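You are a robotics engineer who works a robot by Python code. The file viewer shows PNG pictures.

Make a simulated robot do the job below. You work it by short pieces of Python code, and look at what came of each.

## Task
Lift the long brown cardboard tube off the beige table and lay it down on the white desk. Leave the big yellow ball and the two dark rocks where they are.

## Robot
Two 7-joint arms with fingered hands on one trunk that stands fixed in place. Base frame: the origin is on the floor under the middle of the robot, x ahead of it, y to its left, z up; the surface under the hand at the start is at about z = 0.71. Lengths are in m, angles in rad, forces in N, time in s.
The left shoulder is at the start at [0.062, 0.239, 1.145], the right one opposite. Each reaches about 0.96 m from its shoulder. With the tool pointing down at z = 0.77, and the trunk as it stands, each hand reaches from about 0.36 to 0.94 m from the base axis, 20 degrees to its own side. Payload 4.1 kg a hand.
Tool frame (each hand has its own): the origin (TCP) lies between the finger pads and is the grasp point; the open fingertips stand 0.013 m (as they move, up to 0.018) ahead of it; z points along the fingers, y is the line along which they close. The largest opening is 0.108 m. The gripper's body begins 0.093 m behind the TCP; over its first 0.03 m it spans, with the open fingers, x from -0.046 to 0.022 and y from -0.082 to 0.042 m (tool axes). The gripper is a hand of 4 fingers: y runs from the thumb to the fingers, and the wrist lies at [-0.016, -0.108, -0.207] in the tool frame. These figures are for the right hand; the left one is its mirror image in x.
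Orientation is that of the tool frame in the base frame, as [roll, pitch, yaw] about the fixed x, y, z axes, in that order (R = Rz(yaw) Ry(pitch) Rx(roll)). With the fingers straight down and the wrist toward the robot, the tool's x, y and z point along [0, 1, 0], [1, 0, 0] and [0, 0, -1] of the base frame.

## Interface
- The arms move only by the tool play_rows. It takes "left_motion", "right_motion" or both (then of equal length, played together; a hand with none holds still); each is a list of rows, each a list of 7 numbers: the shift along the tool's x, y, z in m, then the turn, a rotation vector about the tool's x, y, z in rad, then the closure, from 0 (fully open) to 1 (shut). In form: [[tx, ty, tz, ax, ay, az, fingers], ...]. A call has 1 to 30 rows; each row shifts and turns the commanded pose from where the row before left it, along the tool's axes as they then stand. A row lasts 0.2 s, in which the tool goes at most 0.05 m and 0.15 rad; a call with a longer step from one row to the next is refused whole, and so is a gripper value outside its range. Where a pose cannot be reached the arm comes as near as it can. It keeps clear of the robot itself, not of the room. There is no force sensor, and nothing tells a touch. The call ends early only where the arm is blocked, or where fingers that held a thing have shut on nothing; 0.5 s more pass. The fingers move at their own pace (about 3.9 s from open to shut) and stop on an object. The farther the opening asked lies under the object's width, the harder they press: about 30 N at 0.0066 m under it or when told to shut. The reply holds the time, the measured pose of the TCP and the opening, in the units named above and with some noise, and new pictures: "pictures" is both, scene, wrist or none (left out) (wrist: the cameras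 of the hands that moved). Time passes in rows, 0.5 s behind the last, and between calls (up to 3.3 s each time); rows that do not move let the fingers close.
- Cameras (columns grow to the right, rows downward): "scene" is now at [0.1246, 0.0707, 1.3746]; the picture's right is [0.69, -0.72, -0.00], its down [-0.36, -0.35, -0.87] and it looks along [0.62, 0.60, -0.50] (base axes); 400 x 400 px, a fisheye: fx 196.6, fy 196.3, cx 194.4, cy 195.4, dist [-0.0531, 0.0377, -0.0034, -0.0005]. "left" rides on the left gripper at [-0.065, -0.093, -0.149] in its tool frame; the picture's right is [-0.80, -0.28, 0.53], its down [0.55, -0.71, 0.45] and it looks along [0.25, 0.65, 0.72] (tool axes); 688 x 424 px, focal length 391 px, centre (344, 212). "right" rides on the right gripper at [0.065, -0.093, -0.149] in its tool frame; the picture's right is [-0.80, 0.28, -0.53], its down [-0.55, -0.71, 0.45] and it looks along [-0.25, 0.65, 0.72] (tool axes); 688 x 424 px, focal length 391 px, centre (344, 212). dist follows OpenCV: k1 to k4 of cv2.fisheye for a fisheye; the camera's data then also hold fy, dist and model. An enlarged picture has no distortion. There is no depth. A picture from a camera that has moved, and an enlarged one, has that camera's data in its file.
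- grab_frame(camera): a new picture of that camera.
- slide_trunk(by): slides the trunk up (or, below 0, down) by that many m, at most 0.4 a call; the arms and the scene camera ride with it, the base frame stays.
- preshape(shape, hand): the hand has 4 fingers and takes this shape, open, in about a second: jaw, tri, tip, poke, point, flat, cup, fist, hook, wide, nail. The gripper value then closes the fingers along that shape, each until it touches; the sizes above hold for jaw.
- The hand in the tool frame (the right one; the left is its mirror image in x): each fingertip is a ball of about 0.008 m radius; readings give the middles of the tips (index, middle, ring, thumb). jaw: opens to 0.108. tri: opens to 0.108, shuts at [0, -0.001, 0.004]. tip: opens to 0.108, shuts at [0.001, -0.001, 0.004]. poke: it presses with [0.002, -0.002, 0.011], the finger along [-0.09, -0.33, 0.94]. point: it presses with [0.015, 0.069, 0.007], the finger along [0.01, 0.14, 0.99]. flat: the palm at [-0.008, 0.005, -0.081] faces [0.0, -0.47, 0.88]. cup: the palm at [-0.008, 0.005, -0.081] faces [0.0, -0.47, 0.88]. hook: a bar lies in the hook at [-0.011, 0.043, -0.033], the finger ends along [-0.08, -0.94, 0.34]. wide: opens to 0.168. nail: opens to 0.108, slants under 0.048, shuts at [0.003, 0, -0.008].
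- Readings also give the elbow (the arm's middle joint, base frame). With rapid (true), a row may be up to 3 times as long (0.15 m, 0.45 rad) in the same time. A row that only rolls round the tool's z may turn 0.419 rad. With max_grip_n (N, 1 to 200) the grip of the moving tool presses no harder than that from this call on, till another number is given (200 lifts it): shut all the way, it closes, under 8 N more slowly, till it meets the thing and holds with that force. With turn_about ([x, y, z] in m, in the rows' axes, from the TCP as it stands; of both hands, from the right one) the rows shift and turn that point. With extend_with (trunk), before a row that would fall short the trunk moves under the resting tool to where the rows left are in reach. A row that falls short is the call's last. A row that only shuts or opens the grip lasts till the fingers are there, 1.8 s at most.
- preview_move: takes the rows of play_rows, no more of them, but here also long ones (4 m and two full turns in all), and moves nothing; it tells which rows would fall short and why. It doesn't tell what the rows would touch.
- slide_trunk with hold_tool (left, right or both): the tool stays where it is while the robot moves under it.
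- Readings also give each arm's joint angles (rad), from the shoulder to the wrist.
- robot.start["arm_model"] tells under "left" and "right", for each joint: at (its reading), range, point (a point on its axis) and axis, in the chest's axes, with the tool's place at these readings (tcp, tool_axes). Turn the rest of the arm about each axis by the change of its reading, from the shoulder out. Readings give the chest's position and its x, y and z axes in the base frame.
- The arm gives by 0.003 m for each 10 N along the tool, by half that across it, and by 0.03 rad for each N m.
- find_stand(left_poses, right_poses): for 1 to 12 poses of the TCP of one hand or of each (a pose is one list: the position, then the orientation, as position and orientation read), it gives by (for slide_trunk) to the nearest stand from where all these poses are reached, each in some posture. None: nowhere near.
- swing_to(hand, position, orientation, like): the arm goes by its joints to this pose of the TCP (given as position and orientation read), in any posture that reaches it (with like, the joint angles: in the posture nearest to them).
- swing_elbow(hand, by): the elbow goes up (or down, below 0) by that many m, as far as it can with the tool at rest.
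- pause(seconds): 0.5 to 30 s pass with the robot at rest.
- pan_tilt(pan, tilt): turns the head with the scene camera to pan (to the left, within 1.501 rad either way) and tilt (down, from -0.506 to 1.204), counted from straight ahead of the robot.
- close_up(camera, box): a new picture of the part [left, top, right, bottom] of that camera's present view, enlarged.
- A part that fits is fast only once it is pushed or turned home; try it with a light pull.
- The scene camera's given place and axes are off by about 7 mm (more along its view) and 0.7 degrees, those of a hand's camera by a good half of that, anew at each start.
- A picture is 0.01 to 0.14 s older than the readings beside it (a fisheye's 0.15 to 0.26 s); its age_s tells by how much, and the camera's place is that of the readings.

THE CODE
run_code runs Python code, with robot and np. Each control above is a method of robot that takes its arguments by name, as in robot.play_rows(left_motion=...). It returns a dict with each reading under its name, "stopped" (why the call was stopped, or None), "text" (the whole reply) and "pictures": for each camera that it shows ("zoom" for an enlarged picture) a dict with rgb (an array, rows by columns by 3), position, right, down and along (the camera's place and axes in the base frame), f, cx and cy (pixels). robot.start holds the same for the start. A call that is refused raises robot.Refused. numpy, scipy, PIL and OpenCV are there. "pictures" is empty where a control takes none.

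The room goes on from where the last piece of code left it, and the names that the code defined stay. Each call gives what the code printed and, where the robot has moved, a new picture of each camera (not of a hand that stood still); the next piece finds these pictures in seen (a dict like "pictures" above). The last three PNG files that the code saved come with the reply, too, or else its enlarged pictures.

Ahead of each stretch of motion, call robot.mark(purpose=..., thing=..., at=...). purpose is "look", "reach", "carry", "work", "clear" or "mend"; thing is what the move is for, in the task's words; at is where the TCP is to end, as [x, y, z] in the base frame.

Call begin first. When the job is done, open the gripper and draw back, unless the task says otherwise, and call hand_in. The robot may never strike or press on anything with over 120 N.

Request:
begin()

```text
The code runs in /workdir/runs/start0.
t: 0.0
left_position: [0.3819, 0.5561, 1.0569]
left_orientation: [-3.141, 0.001, 1.571]
left_finger_gap: 0.1078
left_shape: jaw
left_fingertips: [[-0.0089, 0.0614, 0.0041], [0.0101, 0.0605, 0.0041], [0.0273, 0.0626, 0.0002], [0.0073, -0.0611, 0.0017]]
left_joint angles: [-0.36, 1.234, 0.963, 2.32, 1.47, -1.623, 0.393]
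left_elbow: [0.0051, 0.6081, 1.0482]
right_position: [0.663, 0.0782, 1.0906]
right_orientation: [-3.141, 0.0, 1.57]
right_finger_gap: 0.1082
right_shape: jaw
right_fingertips: [[0.0085, 0.0604, 0.0037], [-0.0099, 0.0615, 0.0042], [-0.0277, 0.0627, 0.0004], [-0.0062, -0.0614, 0.0024]]
right_joint angles: [1.721, 0.536, -1.253, 1.742, 1.138, -1.58, 1.555]
right_elbow: [0.4678, -0.2691, 1.2457]
trunk travel left (down, up): [-0.65, 0.29]
chest position: [0.0038, 0.0034, 1.1435]
chest axes: [[1.0, 0.0, -0.0031], [0.0, 1.0, -0.0023], [0.0031, 0.0023, 1.0]]
head pan, tilt: [0.764, 0.52]
at 0 s; pictures: scene, right, left
```

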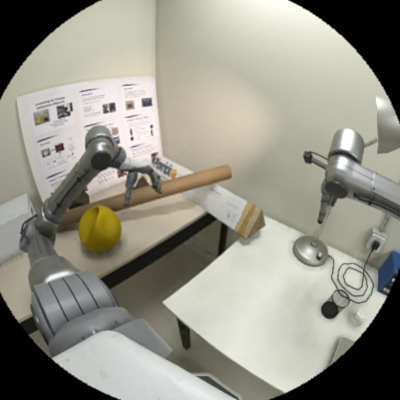

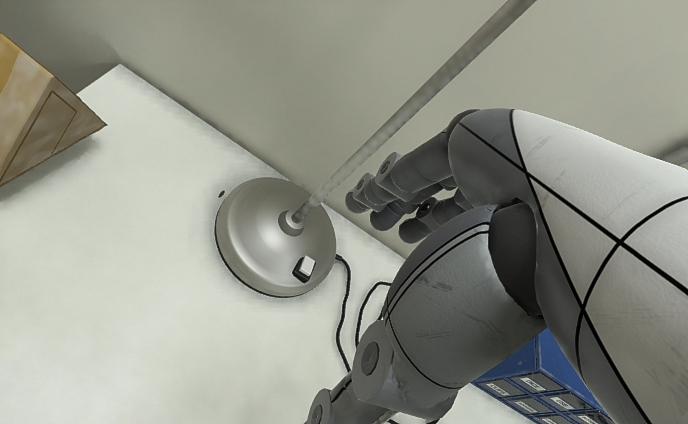

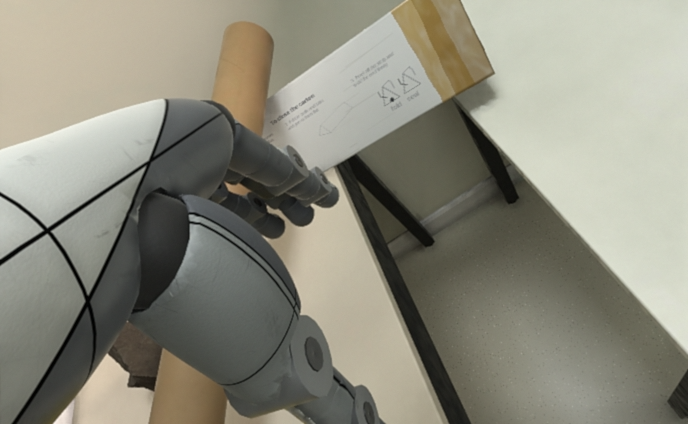

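```python
import json
from PIL import Image
print(robot.start.keys())
for k,v in robot.start['pictures'].items():
    print(k,{a:(b if a!='rgb' else b.shape) for a,b in v.items()})
print(robot.start['arm_model'])
r=robot.close_up(camera='scene',box=[0,100,200,300]); z1=r['pictures']['zoom']
print(r['text'])
print({a:(b if a!='rgb' else b.shape) for a,b in z1.items()})
r=robot.close_up(camera='scene',box=[120,120,280,280]); z2=r['pictures']['zoom']
r=robot.close_up(camera='scene',box=[150,170,400,400]); z3=r['pictures']['zoom']
```

```text
dict_keys(['stopped', 'text', 't', 'left_position', 'left_orientation', 'left_finger_gap', 'left_shape', 'left_fingertips', 'left_joint angles', 'left_elbow', 'right_position', 'right_orientation', 'right_finger_gap', 'right_shape', 'right_fingertips', 'right_joint angles', 'right_elbow', 'trunk travel left (down, up)', 'chest position', 'chest axes', 'head pan, tilt', 'pictures', 'arm_model'])
scene {'position': array([0.1246, 0.0707, 1.3746]), 'right': array([ 6.926e-01, -7.213e-01, -5.000e-04]), 'down': array([-0.3612, -0.3462, -0.8659]), 'along': array([ 0.6244,  0.5999, -0.5003]), 'f': 196.6, 'cx': 194.4, 'cy': 195.4, 'fy': 196.3, 'dist': array([-0.0531,  0.0377, -0.0034, -0.0005]), 'model': 'fisheye', 'age_s': 0.179, 'rgb': (400, 400, 3)}
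right {'position': array([0.5686, 0.143 , 1.2422]), 'right': array([ 0.2836, -0.7971,  0.5331]), 'down': array([-0.7059, -0.5498, -0.4466]), 'along': array([ 0.649 , -0.2497, -0.7186]), 'f': 391.2, 'cx': 344.0, 'cy': 212.0, 'age_s': 0.05, 'rgb': (424, 688, 3)}
left {'position': array([0.2883, 0.4911, 1.2058]), 'right': array([-0.2828, -0.7976, -0.5327]), 'down': array([-0.707 ,  0.5487, -0.4463]), 'along': array([ 0.6482,  0.2504, -0.719 ]), 'f': 391.2, 'cx': 344.0, 'cy': 212.0, 'age_s': 0.043, 'rgb': (424, 688, 3)}
{'left': {'at': [-0.35954, 1.23342, 0.9629, 2.31902, 1.46922, -1.62298, 0.392], 'range': [[-1.15192, 2.96706], [-0.40143, 2.56563], [-2.56563, 2.56563], [0.03491, 2.51327], [-2.86234, 2.86234], [-2.00713, 2.00713], [-3.00197, 3.00197]], 'point': [[0.0665, 0.1631, 0.0009], [0.0588, 0.2362, 0.0023], [0.0349, 0.3434, -0.0313], [0.0031, 0.6043, -0.0927], [0.0889, 0.5926, -0.0245], [0.2665, 0.5667, 0.1253], [0.2998, 0.5668, 0.0816]], 'axis': [[0.0009, -0.9547, -0.2977], [0.9371, 0.1048, -0.3331], [0.2085, -0.933, 0.2932], [0.6093, -0.1106, -0.7852], [-0.7026, 0.3838, -0.5992], [-0.3039, -0.9233, -0.2349], [-0.6059, -0.003, 0.7956]], 'slides': [False, False, False, False, False, False, False], 'tcp': [0.3757, 0.5512, -0.0811], 'tool_axes': [[0.0, 1.0, 0.0037], [1.0, 0.0, 0.0051], [0.0051, 0.0037, -1.0]]}, 'right': {'at': [1.72055, 0.53617, -1.25315, 1.74097, 1.13883, -1.57917, 1.55456], 'range': [[-1.15192, 2.96706], [-0.40143, 2.56563], [-2.56563, 2.56563], [0.03491, 2.51327], [-2.86234, 2.86234], [-2.00713, 2.00713], [-3.00197, 3.00197]], 'point': [[0.0665, -0.1683, 0.0001], [0.0879, -0.2345, 0.0239], [0.1983, -0.2553, 0.0481], [0.4612, -0.2729, 0.1062], [0.4928, -0.1676, 0.1152], [0.5464, 0.0556, 0.1591], [0.5798, 0.0557, 0.1154]], 'axis': [[-0.0009, -0.956, 0.2933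], [0.1521, -0.2901, -0.9448], [0.9607, -0.1812, 0.2103], [-0.217, -0.0179, 0.976], [0.0078, 0.9998, 0.0201], [0.7956, -0.0184, 0.6056], [0.6057, 0.0028, -0.7957]], 'slides': [False, False, False, False, False, False, False], 'tcp': [0.6557, 0.0725, -0.0472], 'tool_axes': [[0.0, 1.0, 0.0035], [1.0, 0.0, 0.0049], [0.0049, 0.0035, -1.0]]}}
0.67 times; it has an f, cx and cy of its own
{'position': array([0.1246, 0.0707, 1.3746]), 'right': array([ 6.926e-01, -7.213e-01, -5.000e-04]), 'down': array([-0.3612, -0.3462, -0.8659]), 'along': array([ 0.6244,  0.5999, -0.5003]), 'f': 131.0, 'cx': 280.8, 'cy': 118.9, 'age_s': 0.179, 'rgb': (400, 400, 3)}
at 0 s; pictures: 002_zoom.png, 003_zoom.png, 004_zoom.png
```

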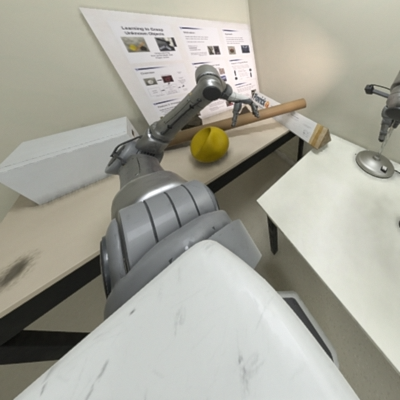

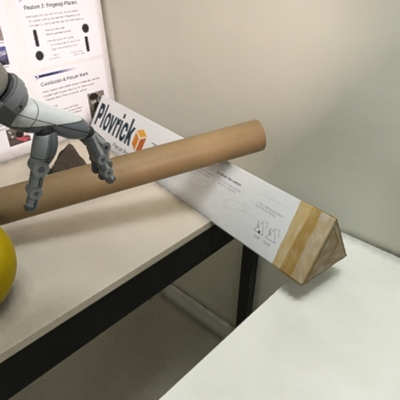

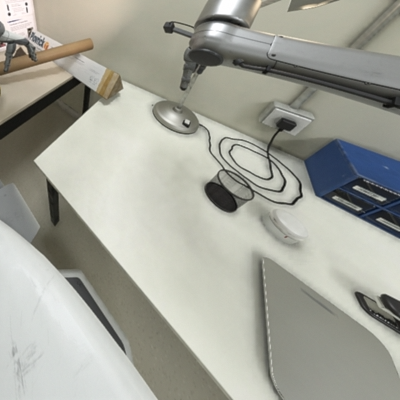

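```python
import cv2
def save(p,name,s=2):
    im=p['rgb'] if isinstance(p,dict) else p
    Image.fromarray(im).resize((im.shape[1]*s,im.shape[0]*s),Image.BICUBIC).save(name)
r=robot.close_up(camera='scene',box=[30,150,150,270]); z4=r['pictures']['zoom']
r=robot.close_up(camera='scene',box=[0,170,90,290]); z5=r['pictures']['zoom']
save(z4,'a.png'); save(z5,'b.png'); save(robot.start['pictures']['scene'],'c.png',3)
for z in (z2,z3,z4,z5): print({a:(b if a!='rgb' else b.shape) for a,b in z.items()})
```

```text
{'position': array([0.1246, 0.0707, 1.3746]), 'right': array([ 6.926e-01, -7.213e-01, -5.000e-04]), 'down': array([-0.3612, -0.3462, -0.8659]), 'along': array([ 0.6244,  0.5999, -0.5003]), 'f': 422.7, 'cx': 183.8, 'cy': 186.5, 'age_s': 0.179, 'rgb': (400, 400, 3)}
{'position': array([0.1246, 0.0707, 1.3746]), 'right': array([ 6.926e-01, -7.213e-01, -5.000e-04]), 'down': array([-0.3612, -0.3462, -0.8659]), 'along': array([ 0.6244,  0.5999, -0.5003]), 'f': 157.1, 'cx': 62.8, 'cy': 62.8, 'age_s': 0.179, 'rgb': (400, 400, 3)}
{'position': array([0.1246, 0.0707, 1.3746]), 'right': array([ 6.926e-01, -7.213e-01, -5.000e-04]), 'down': array([-0.3612, -0.3462, -0.8659]), 'along': array([ 0.6244,  0.5999, -0.5003]), 'f': 396.3, 'cx': 491.2, 'cy': 152.8, 'age_s': 0.179, 'rgb': (400, 400, 3)}
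{'position': array([0.1246, 0.0707, 1.3746]), 'right': array([ 6.926e-01, -7.213e-01, -5.000e-04]), 'down': array([-0.3612, -0.3462, -0.8659]), 'along': array([ 0.6244,  0.5999, -0.5003]), 'f': 321.8, 'cx': 593.0, 'cy': 89.0, 'age_s': 0.179, 'rgb': (400, 400, 3)}
at 0 s; pictures: a.png, b.png, c.png
```

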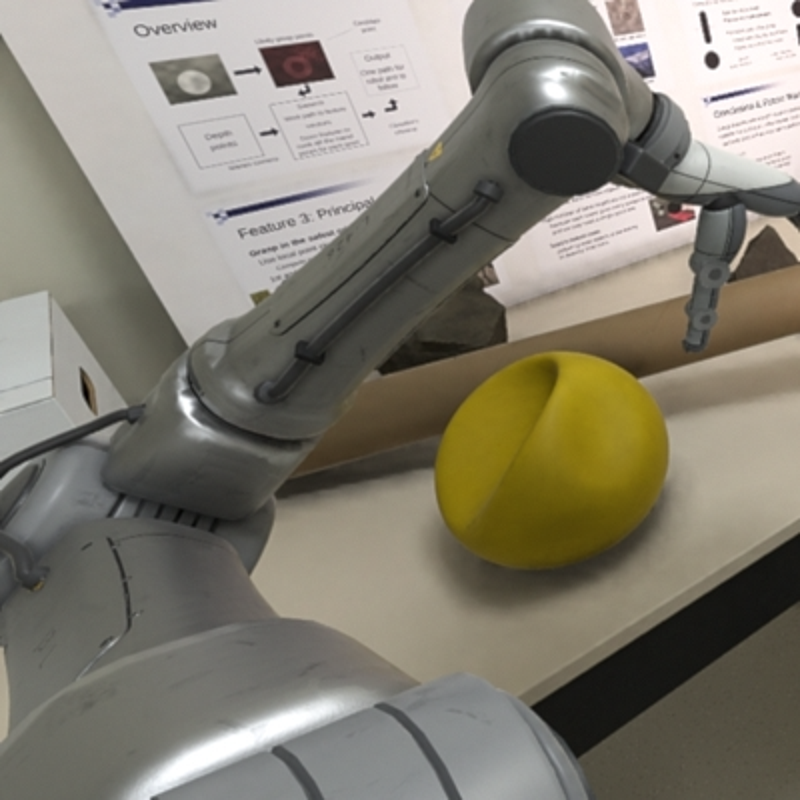

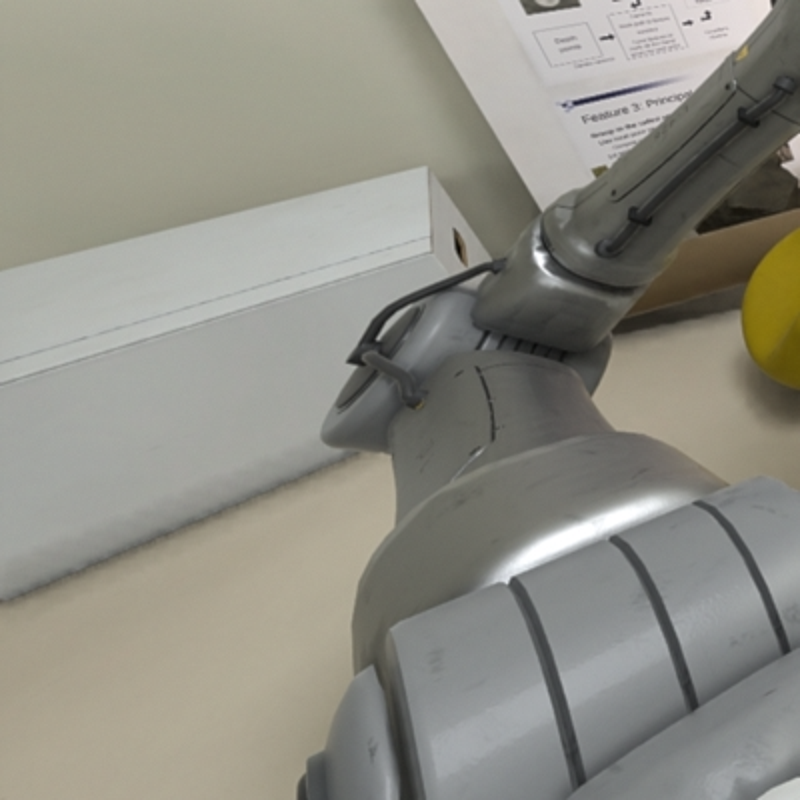

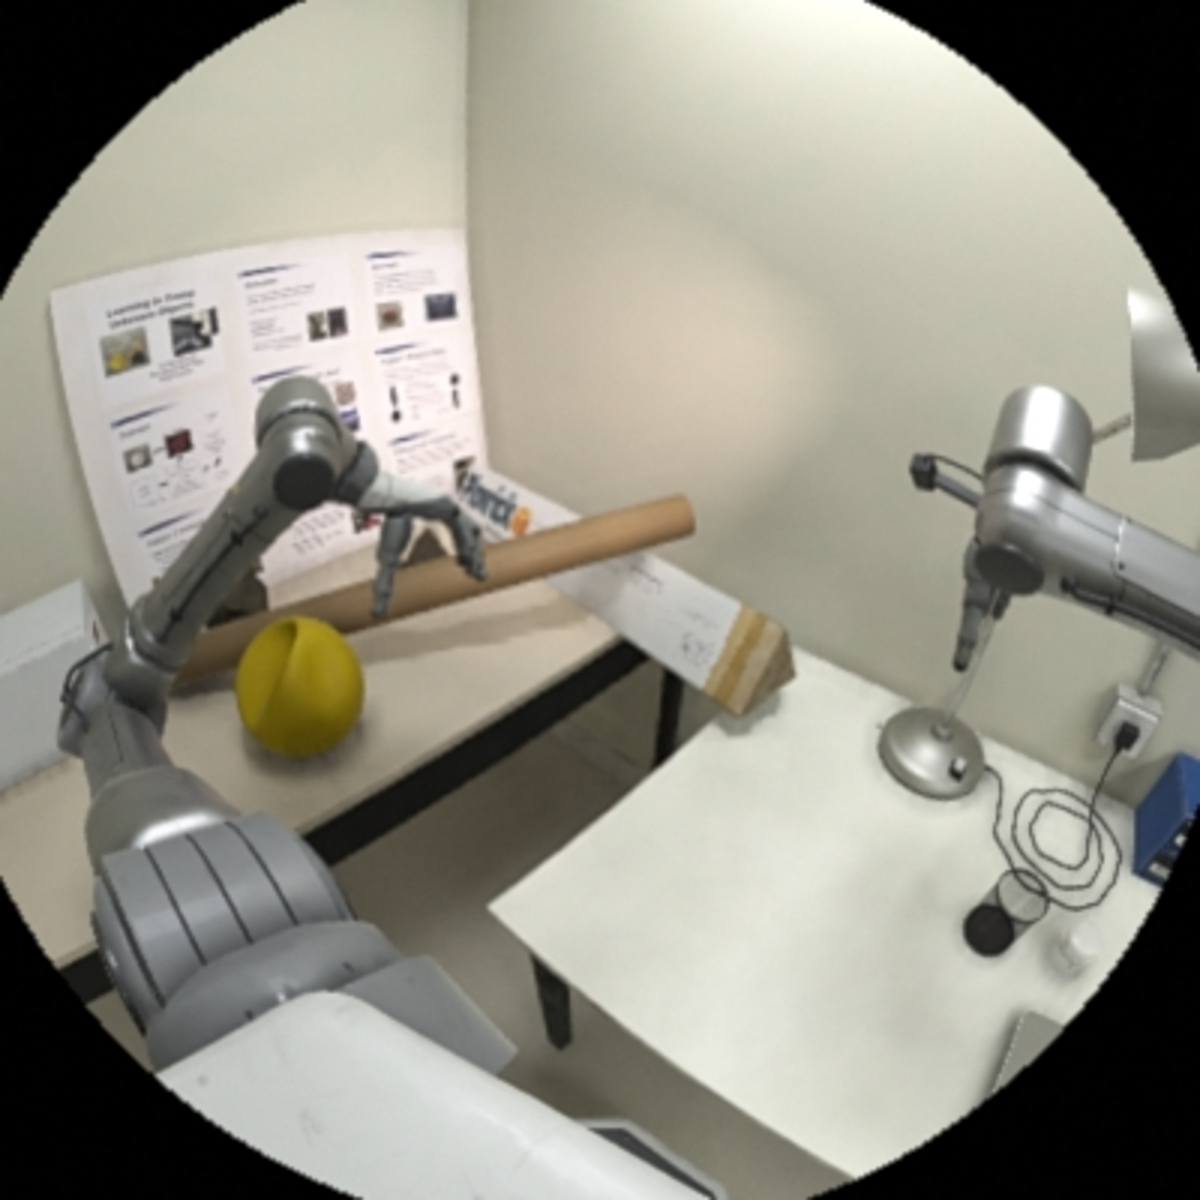

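```python
def ray(p,u,v):
    if p.get('model')=='fisheye':
        K=np.array([[p['f'],0,p['cx']],[0,p['fy'],p['cy']],[0,0,1]])
        x,y=cv2.fisheye.undistortPoints(np.array([[[u,v]]],float),K,np.array(p['dist']))[0,0]
    else:
        x=(u-p['cx'])/p['f']; y=(v-p['cy'])/p.get('fy',p['f'])
    d=x*np.array(p['right'])+y*np.array(p['down'])+np.array(p['along'])
    return np.array(p['position']),d/np.linalg.norm(d)
def onz(p,u,v,z):
    o,d=ray(p,u,v); return o+d*(z-o[2])/d[2]
def proj(p,P):
    P=np.atleast_2d(P)-p['position']
    x=P@p['right'];y=P@p['down'];z=P@p['along']
    if p.get('model')=='fisheye':
        r=np.hypot(x,y); th=np.arctan2(r,z); k=p['dist']
        td=th*(1+k[0]*th**2+k[1]*th**4+k[2]*th**6+k[3]*th**8)
        return np.c_[p['cx']+p['f']*td*x/r,p['cy']+p['fy']*td*y/r]
    return np.c_[p['cx']+p['f']*x/z,p['cy']+p['f']*y/z]
def tri(*rays):
    A=np.zeros((3,3));b=np.zeros(3)
    for o,d in rays:
        M=np.eye(3)-np.outer(d,d);A+=M;b+=M@o
    P=np.linalg.solve(A,b)
    return P,[np.linalg.norm(np.cross(P-o,d)) for o,d in rays]
np.set_printoptions(precision=4,suppress=True)
S0=robot.start['pictures']['scene'];L0=robot.start['pictures']['left'];R0=robot.start['pictures']['right']
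save(L0,'a.png');save(z2,'b.png',3);save(R0,'c.png')
```

```text
at 0 s; pictures: a.png, b.png, c.png
```

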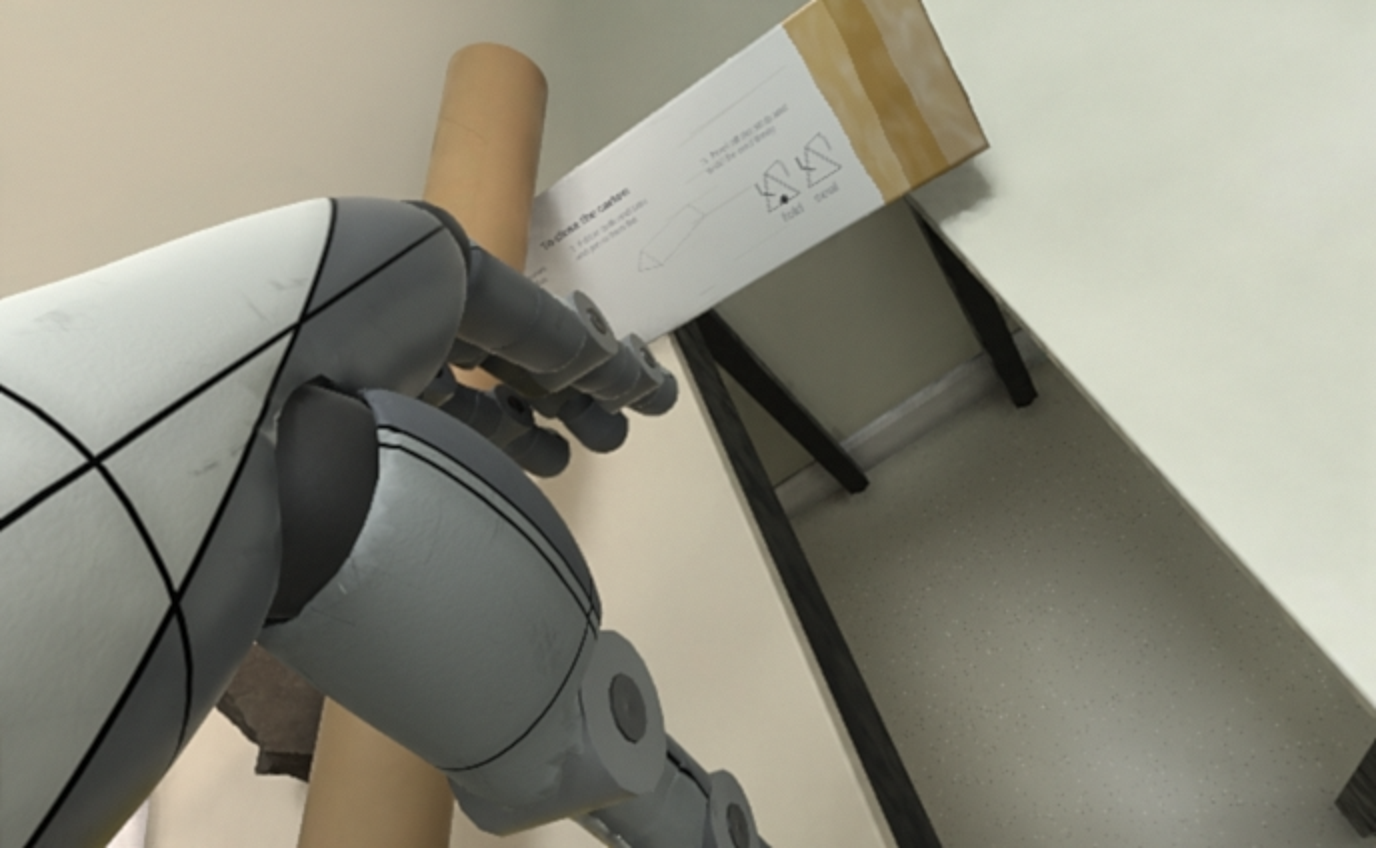

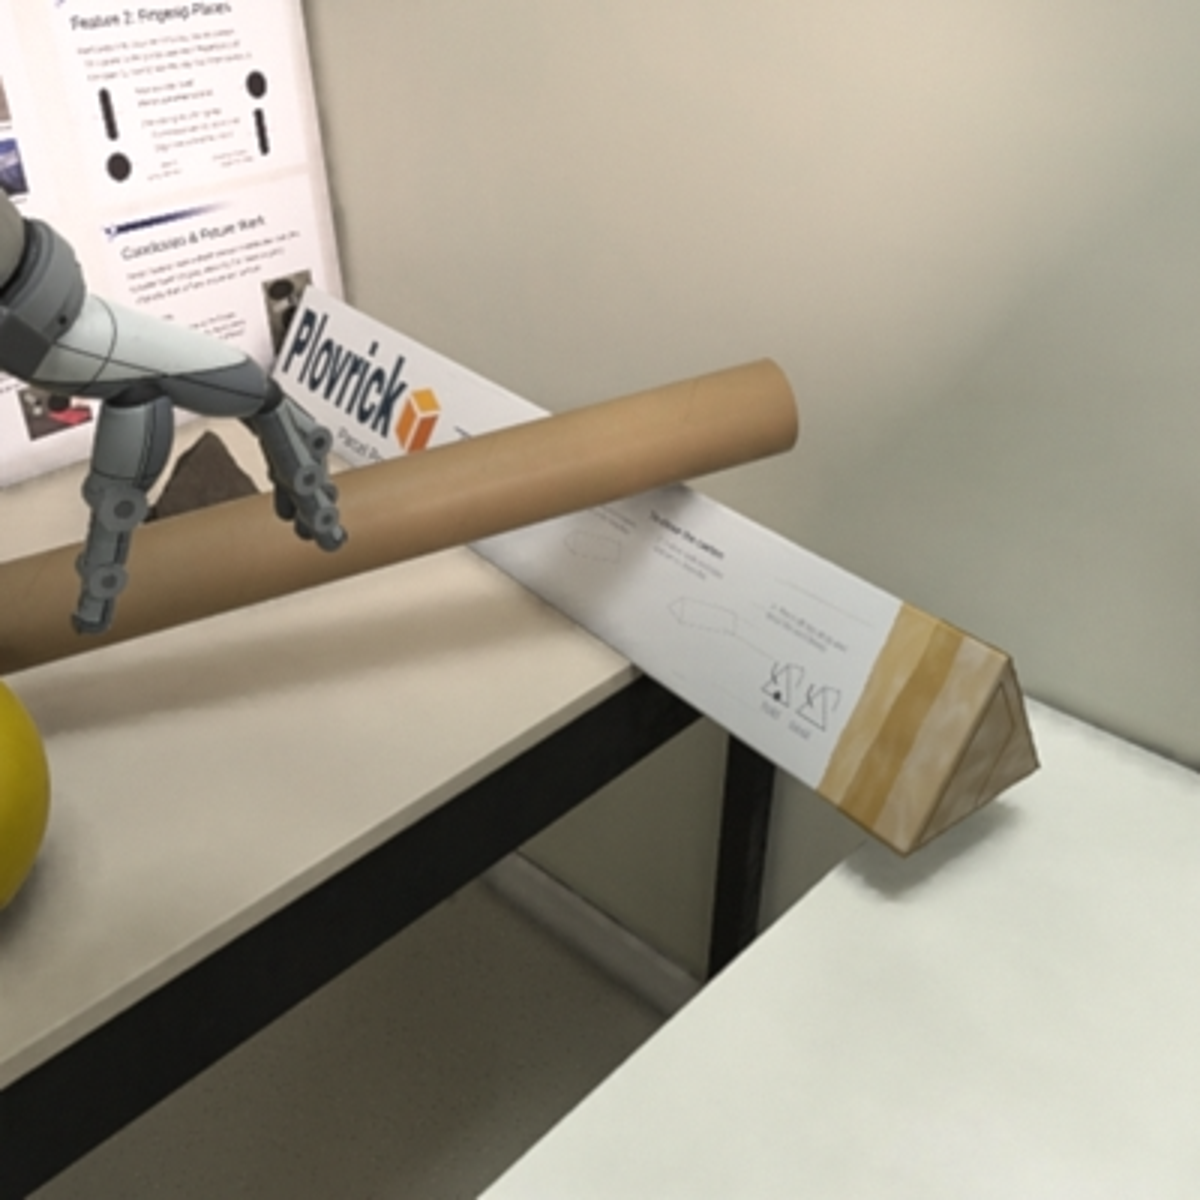

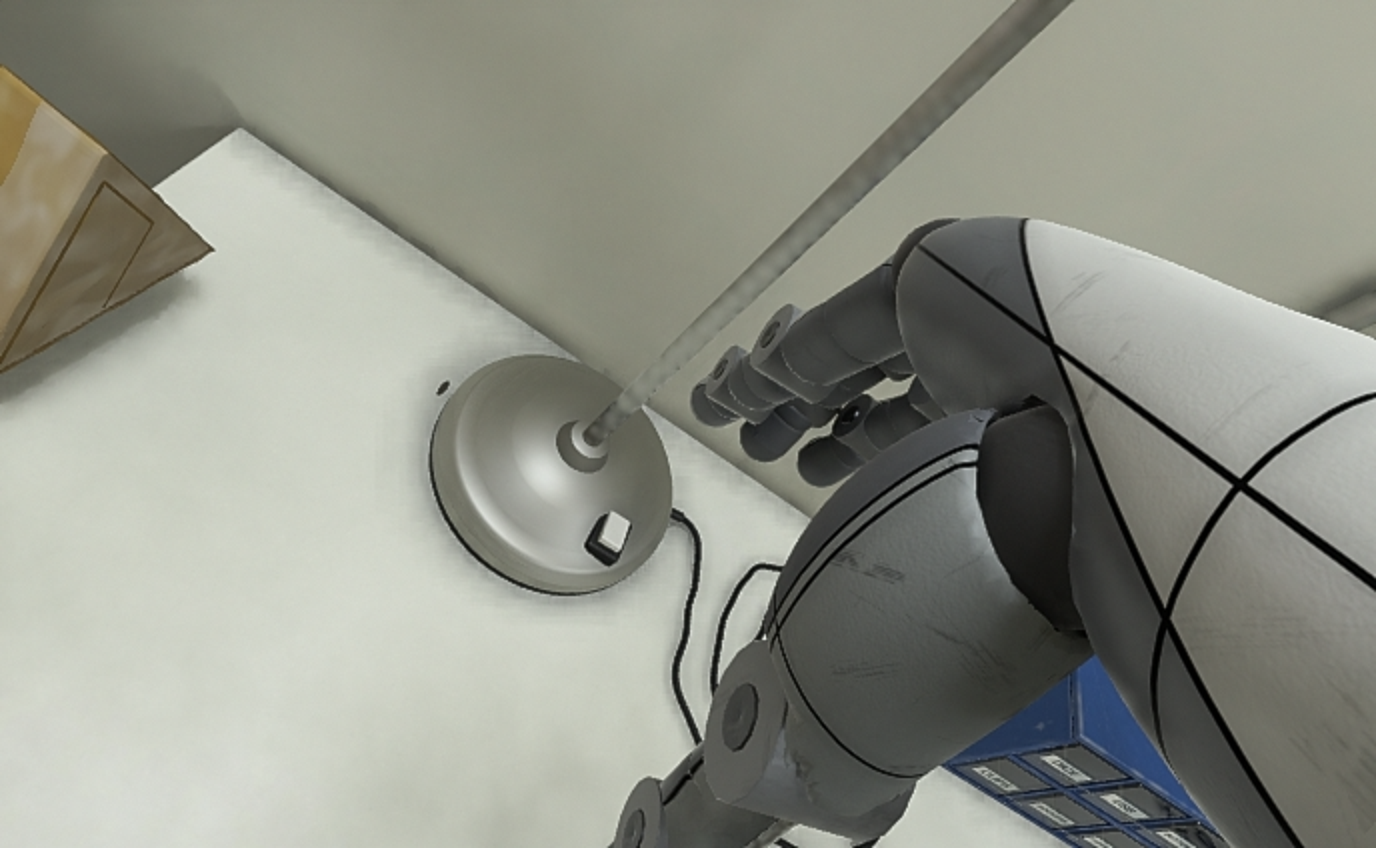

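```python
def R_(p,u,v,s): return ray(p,(u+.5)/s-.5,(v+.5)/s-.5)
def Z_(p,u,v,s,z): return onz(p,(u+.5)/s-.5,(v+.5)/s-.5,z)
print('carton near corner',tri(R_(L0,989,147,2),R_(z2,905,857,3)))
print('carton dot',tri(R_(L0,784,199,2),R_(z2,777,695,3)))
print('carton far corner',tri(R_(R0,214,250,2),R_(z2,1041,766,3)))
print('carton apex',tri(R_(R0,107,152,2),R_(z2,1009,655,3)))
print('carton tape top',tri(R_(L0,782,24,2),R_(z2,904,602,3)))
print('lamp switch',tri(R_(R0,612,533,2),R_(S0,959,767,3)))
print('lamp neck',tri(R_(R0,585,440,2),R_(S0,942,730,3)))
print('tube end',tri(R_(L0,498,85,2),R_(z2,778,405,3)))
# planes from silhouette
def plane(p,a,b,s):
    o,d1=R_(p,*a,s);o,d2=R_(p,*b,s);n=np.cross(d1,d2);return o,n/np.linalg.norm(n)
def inter(P1,P2):
    d=np.cross(P1[1],P2[1]);d/=np.linalg.norm(d)
    x=np.linalg.solve(np.array([P1[1],P2[1],[1,0,0]]),[P1[1]@P1[0],P2[1]@P2[0],0.5]);return x,d
print('desk left edge',inter(plane(L0,(915,200),(1376,705),2),plane(z2,(865,842),(478,1198),3)))
print('table front edge',inter(plane(L0,(668,340),(885,845),2),plane(z2,(630,660),(0,1065),3)))
pl=[plane(L0,(447,70),(300,845),2),plane(L0,(547,95),(449,845),2),plane(z2,(765,358),(0,565),3),plane(z2,(792,450),(0,674),3)]
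from scipy.optimize import least_squares
def res(x):
    A=np.array([0.3,x[0],x[1]]);B=np.array([0.9,x[2],x[3]])
    return [abs((P-o)@n)-x[4] for o,n in pl for P in (A,B)]
n1=pl[0][1]+pl[1][1];n2=pl[2][1]+pl[3][1]
x,d=inter((pl[0][0],n1),(pl[2][0],n2));print(x,d)
A=x+d*(0.3-x[0])/d[0];B=x+d*(0.9-x[0])/d[0]
s=least_squares(res,[A[1],A[2],B[1],B[2],0.04]);print(s.x,s.fun)
```

```text
carton near corner (array([0.7522, 0.3452, 0.7645]), [np.float64(0.005683508838111448), np.float64(0.005683508838111463)])
carton dot (array([0.801 , 0.4882, 0.802 ]), [np.float64(0.005680443133246893), np.float64(0.005680443133246649)])
carton far corner (array([0.8605, 0.3063, 0.8085]), [np.float64(0.0006643842769195318), np.float64(0.0006643842769194912)])
carton apex (array([0.7922, 0.3181, 0.929 ]), [np.float64(0.0005344485000717778), np.float64(0.0005344485000717417)])
carton tape top (array([0.8468, 0.4201, 0.8943]), [np.float64(0.004821523396947828), np.float64(0.004821523396947823)])
lamp switch (array([0.8579, 0.0034, 0.7846]), [np.float64(0.003312766662443118), np.float64(0.003312766662443218)])
lamp neck (array([0.8985, 0.0546, 0.8038]), [np.float64(0.0032069358251921305), np.float64(0.0032069358251921435)])
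tube end (array([0.9923, 0.6338, 0.9381]), [np.float64(0.00420373497941992), np.float64(0.0042037349794198774)])
desk left edge (array([0.5   , 0.3996, 0.7168]), array([ 1.    ,  0.0017, -0.0098]))
table front edge (array([0.5   , 0.6298, 0.7696]), array([1.    , 0.0053, 0.0073]))
[0.5    0.814  0.9106] [ 0.9024 -0.417   0.1083]
[0.9152 0.8808 0.6215 0.9636 0.0373] [-0.0018  0.0014 -0.0004  0.     -0.0002  0.0007 -0.0017  0.002 ]
at 0 s; pictures: none, as the robot has not moved
```

```python
z6=robot.close_up(camera='scene',box=[45,170,115,240])['pictures']['zoom']
z7=robot.close_up(camera='scene',box=[100,160,170,230])['pictures']['zoom']
z8=robot.close_up(camera='scene',box=[170,145,240,215])['pictures']['zoom']
robot.mark(purpose='look',thing='white desk',at=[0.3819,0.5561,1.0569])
r=robot.pan_tilt(pan=-0.35,tilt=0.6);print(r['text'])
S1=r['pictures']['scene']
save(S1,'a.png',3)
```

```text
t: 1.7
left_position: [0.3817, 0.5558, 1.0566]
left_orientation: [-3.141, 0.002, 1.571]
left_finger_gap: 0.1078
left_shape: jaw
left_fingertips: [[-0.0089, 0.0614, 0.0041], [0.0101, 0.0605, 0.0041], [0.0273, 0.0626, 0.0002], [0.0073, -0.0611, 0.0017]]
left_joint angles: [-0.36, 1.232, 0.963, 2.32, 1.47, -1.623, 0.393]
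left_elbow: [0.0051, 0.6081, 1.0482]
right_position: [0.6629, 0.0782, 1.0906]
right_orientation: [-3.141, 0.0, 1.57]
right_finger_gap: 0.1082
right_shape: jaw
right_fingertips: [[0.0085, 0.0604, 0.0037], [-0.0099, 0.0615, 0.0042], [-0.0277, 0.0627, 0.0004], [-0.0062, -0.0614, 0.0024]]
right_joint angles: [1.721, 0.536, -1.253, 1.74, 1.14, -1.58, 1.553]
right_elbow: [0.4678, -0.2691, 1.2457]
trunk travel left (down, up): [-0.65, 0.29]
chest position: [0.0038, 0.0034, 1.1435]
chest axes: [[1.0, 0.0, -0.0031], [0.0, 1.0, -0.0022], [0.0031, 0.0022, 1.0]]
head pan, tilt: [-0.349, 0.599]
at 2 s; pictures: scene, a.png
```

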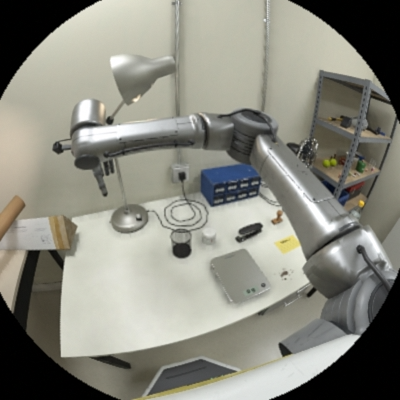

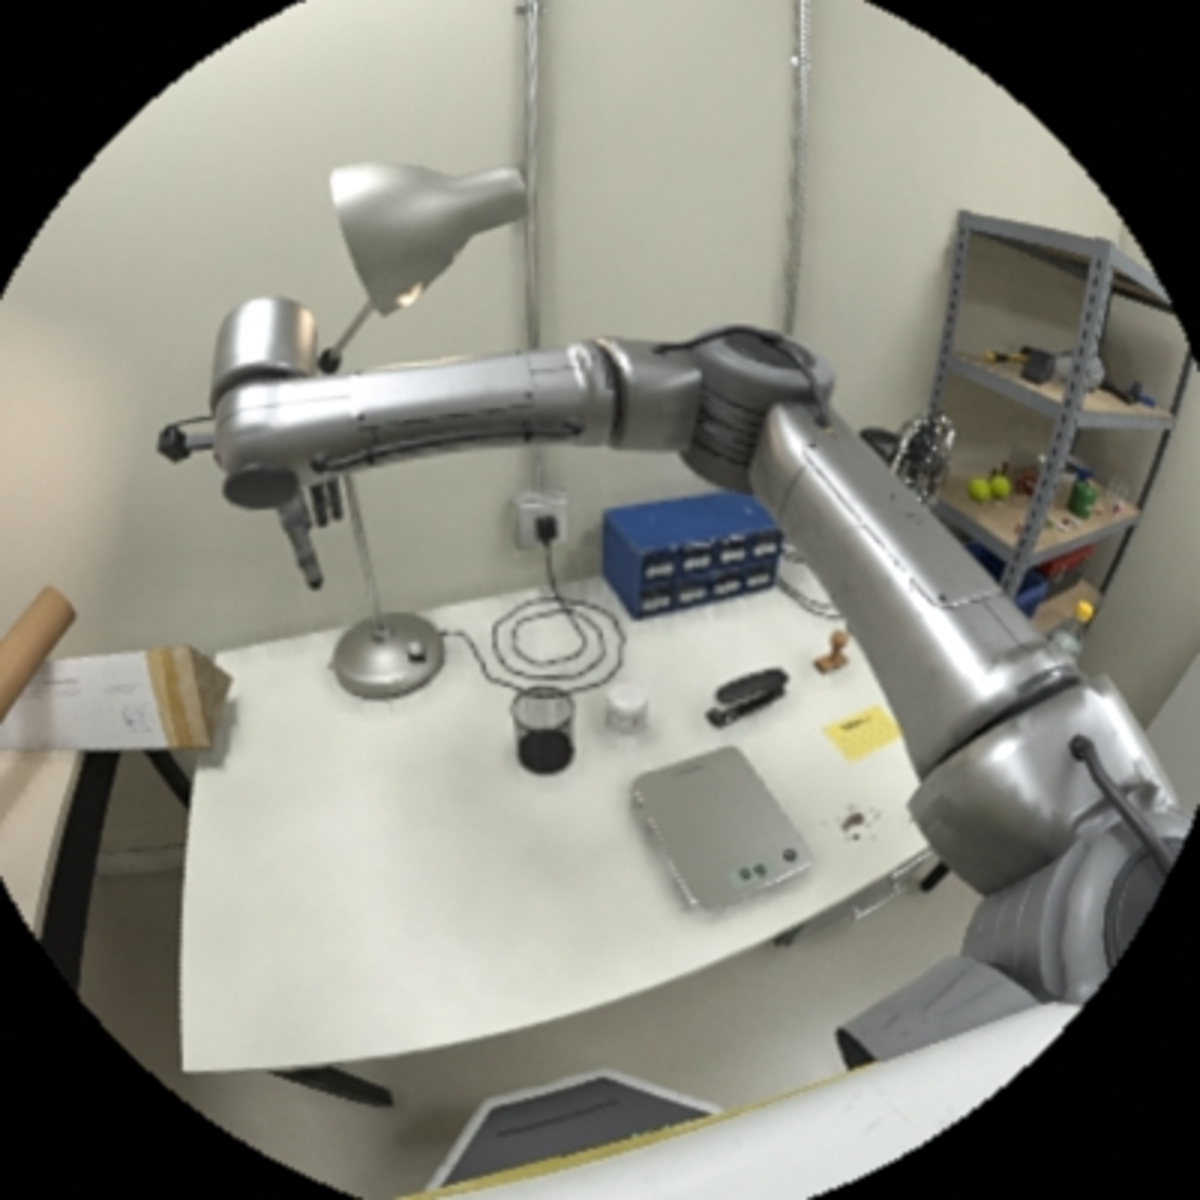

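```python
print({a:(b if a!='rgb' else b.shape) for a,b in S1.items()})
def ortho(p,z,xr,yr,ppm=700,grid=True):
    xs=np.arange(xr[1],xr[0],-1/ppm);ys=np.arange(yr[1],yr[0],-1/ppm)
    X,Y=np.meshgrid(xs,ys,indexing='ij')
    P=np.c_[X.ravel(),Y.ravel(),np.full(X.size,z)]
    uv=proj(p,P).astype(np.float32)
    im=cv2.remap(p['rgb'],uv[:,0].reshape(X.shape),uv[:,1].reshape(X.shape),cv2.INTER_CUBIC).copy()
    if grid:
        for x in np.arange(np.ceil(xr[0]*10)/10,xr[1],0.1):
            v=int((xr[1]-x)*ppm);cv2.line(im,(0,v),(im.shape[1],v),(255,0,0),1);cv2.putText(im,'%.1f'%x,(2,v-2),0,0.45,(0,0,255),1)
        for y in np.arange(np.ceil(yr[0]*10)/10,yr[1],0.1):
            u=int((yr[1]-y)*ppm);cv2.line(im,(u,0),(u,im.shape[0]),(255,0,0),1);cv2.putText(im,'%.1f'%y,(u+2,12),0,0.45,(0,0,255),1)
    return im
save(ortho(S1,0.712,(0.1,1.1),(-1.1,0.6),800),'a.png',1)
save(ortho(S0,0.765,(-0.4,1.2),(0.2,1.5),700),'b.png',1)
z9=robot.close_up(camera='scene',box=[40,150,300,400])['pictures']['zoom']
save(z9,'c.png',3)
```

```text
{'position': array([ 0.1436, -0.0295,  1.3671]), 'right': array([-0.3413, -0.9399,  0.0031]), 'down': array([-0.5328,  0.1907, -0.8245]), 'along': array([ 0.7744, -0.2831, -0.5659]), 'f': 196.6, 'cx': 194.4, 'cy': 195.4, 'fy': 196.3, 'dist': array([-0.0531,  0.0377, -0.0034, -0.0005]), 'model': 'fisheye', 'age_s': 0.156, 'rgb': (400, 400, 3)}
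at 2 s; pictures: a.png, b.png, c.png
```

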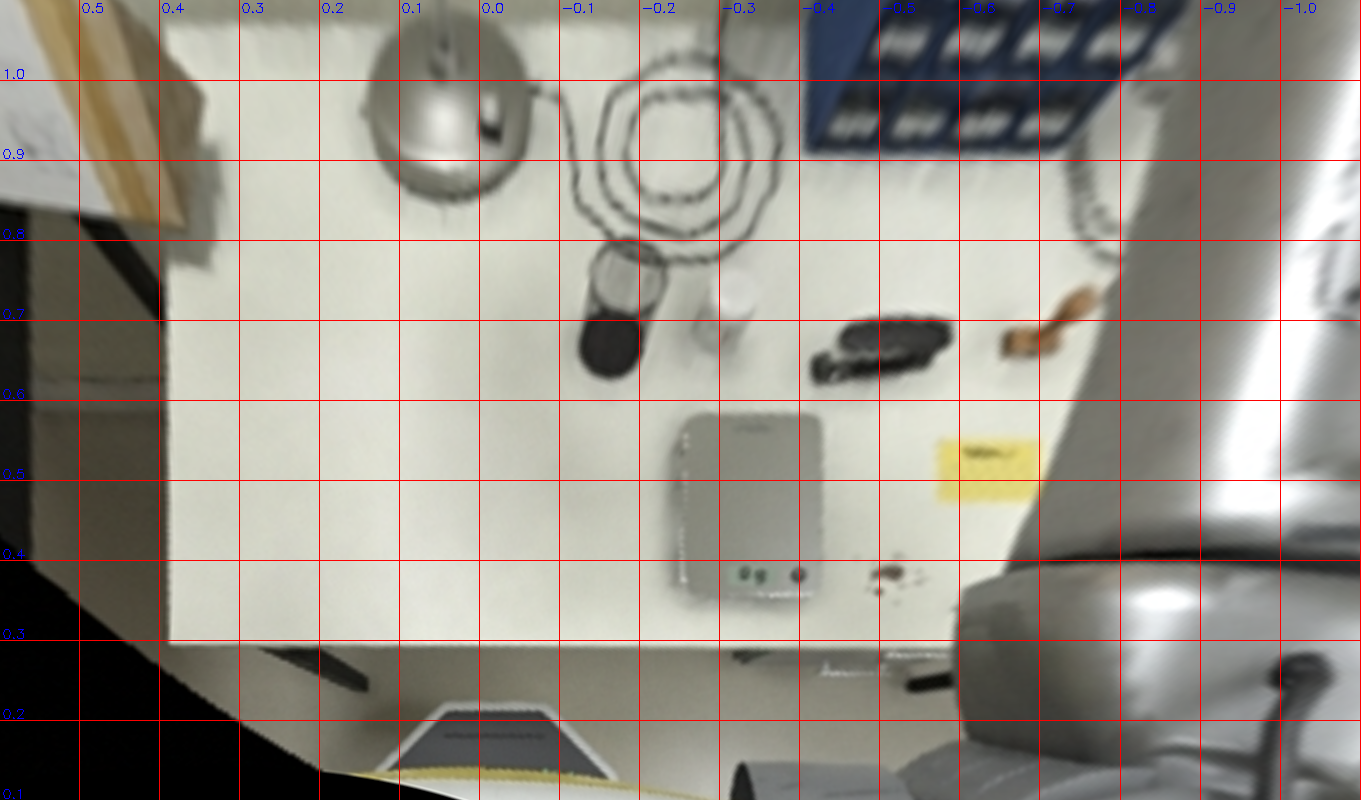

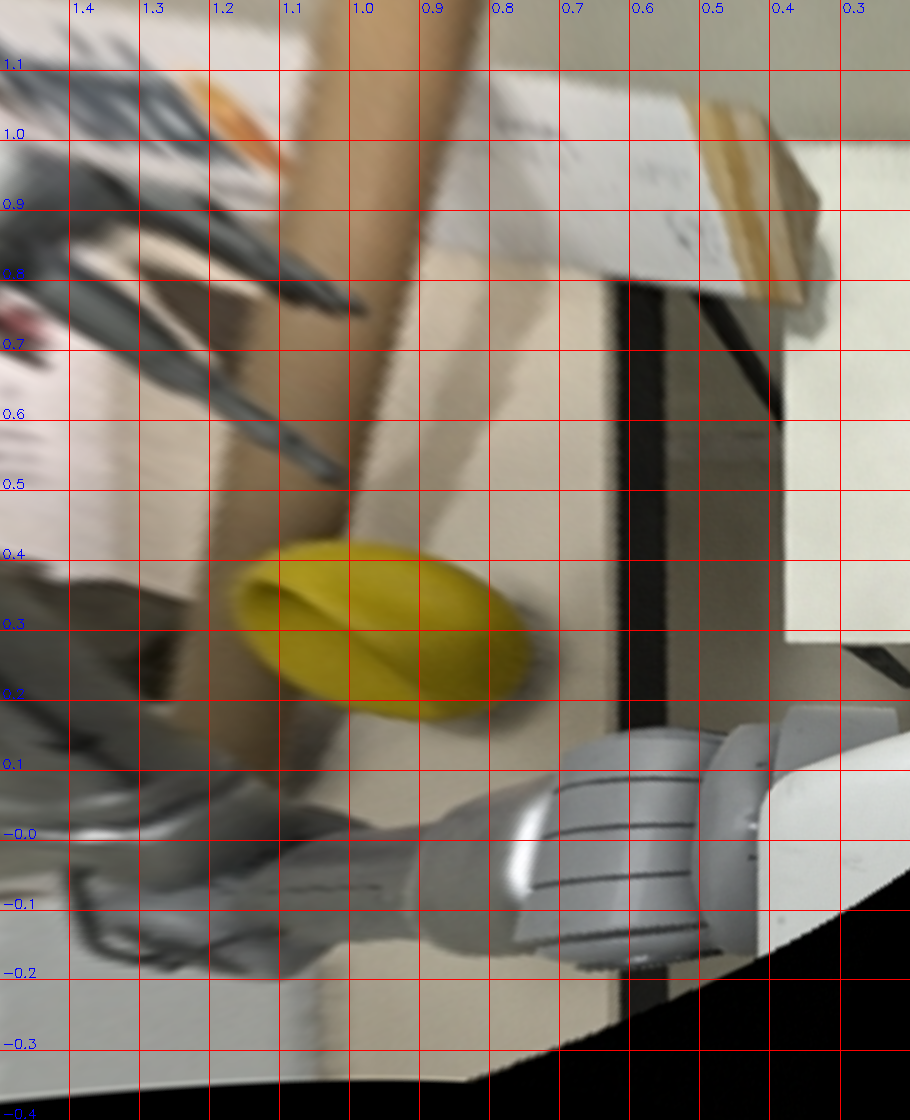

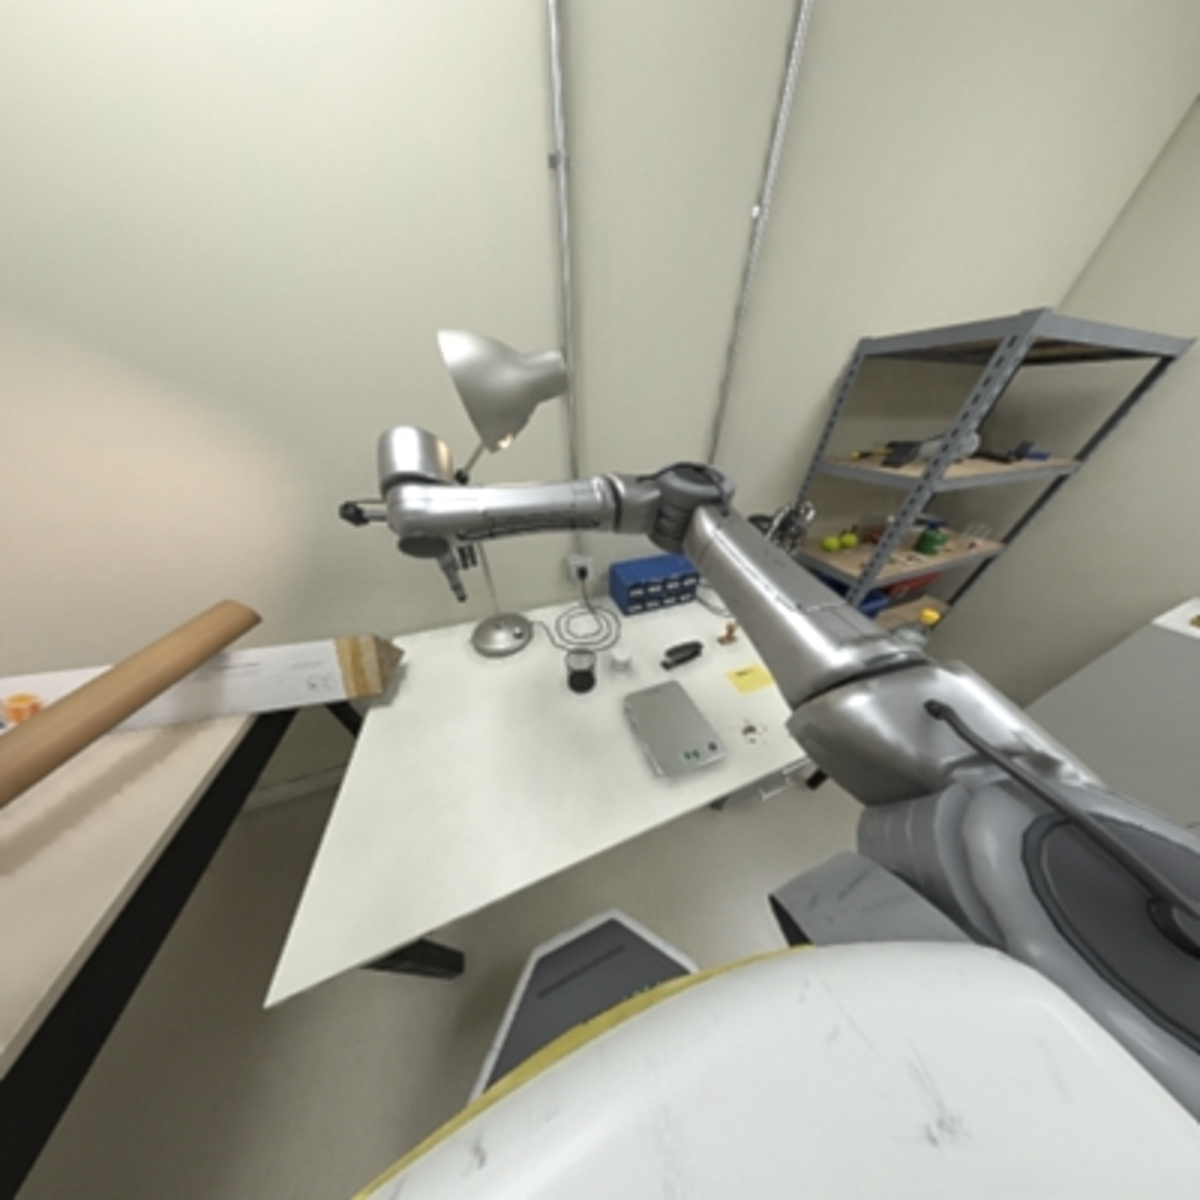

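```python
y1=robot.close_up(camera='scene',box=[0,185,85,270])['pictures']['zoom']
y2=robot.close_up(camera='scene',box=[60,150,170,260])['pictures']['zoom']
y3=robot.close_up(camera='scene',box=[40,290,150,400])['pictures']['zoom']
save(y1,'a.png',3);save(y2,'b.png',3);save(y3,'c.png',3)
```

```text
at 2 s; pictures: a.png, b.png, c.png
```

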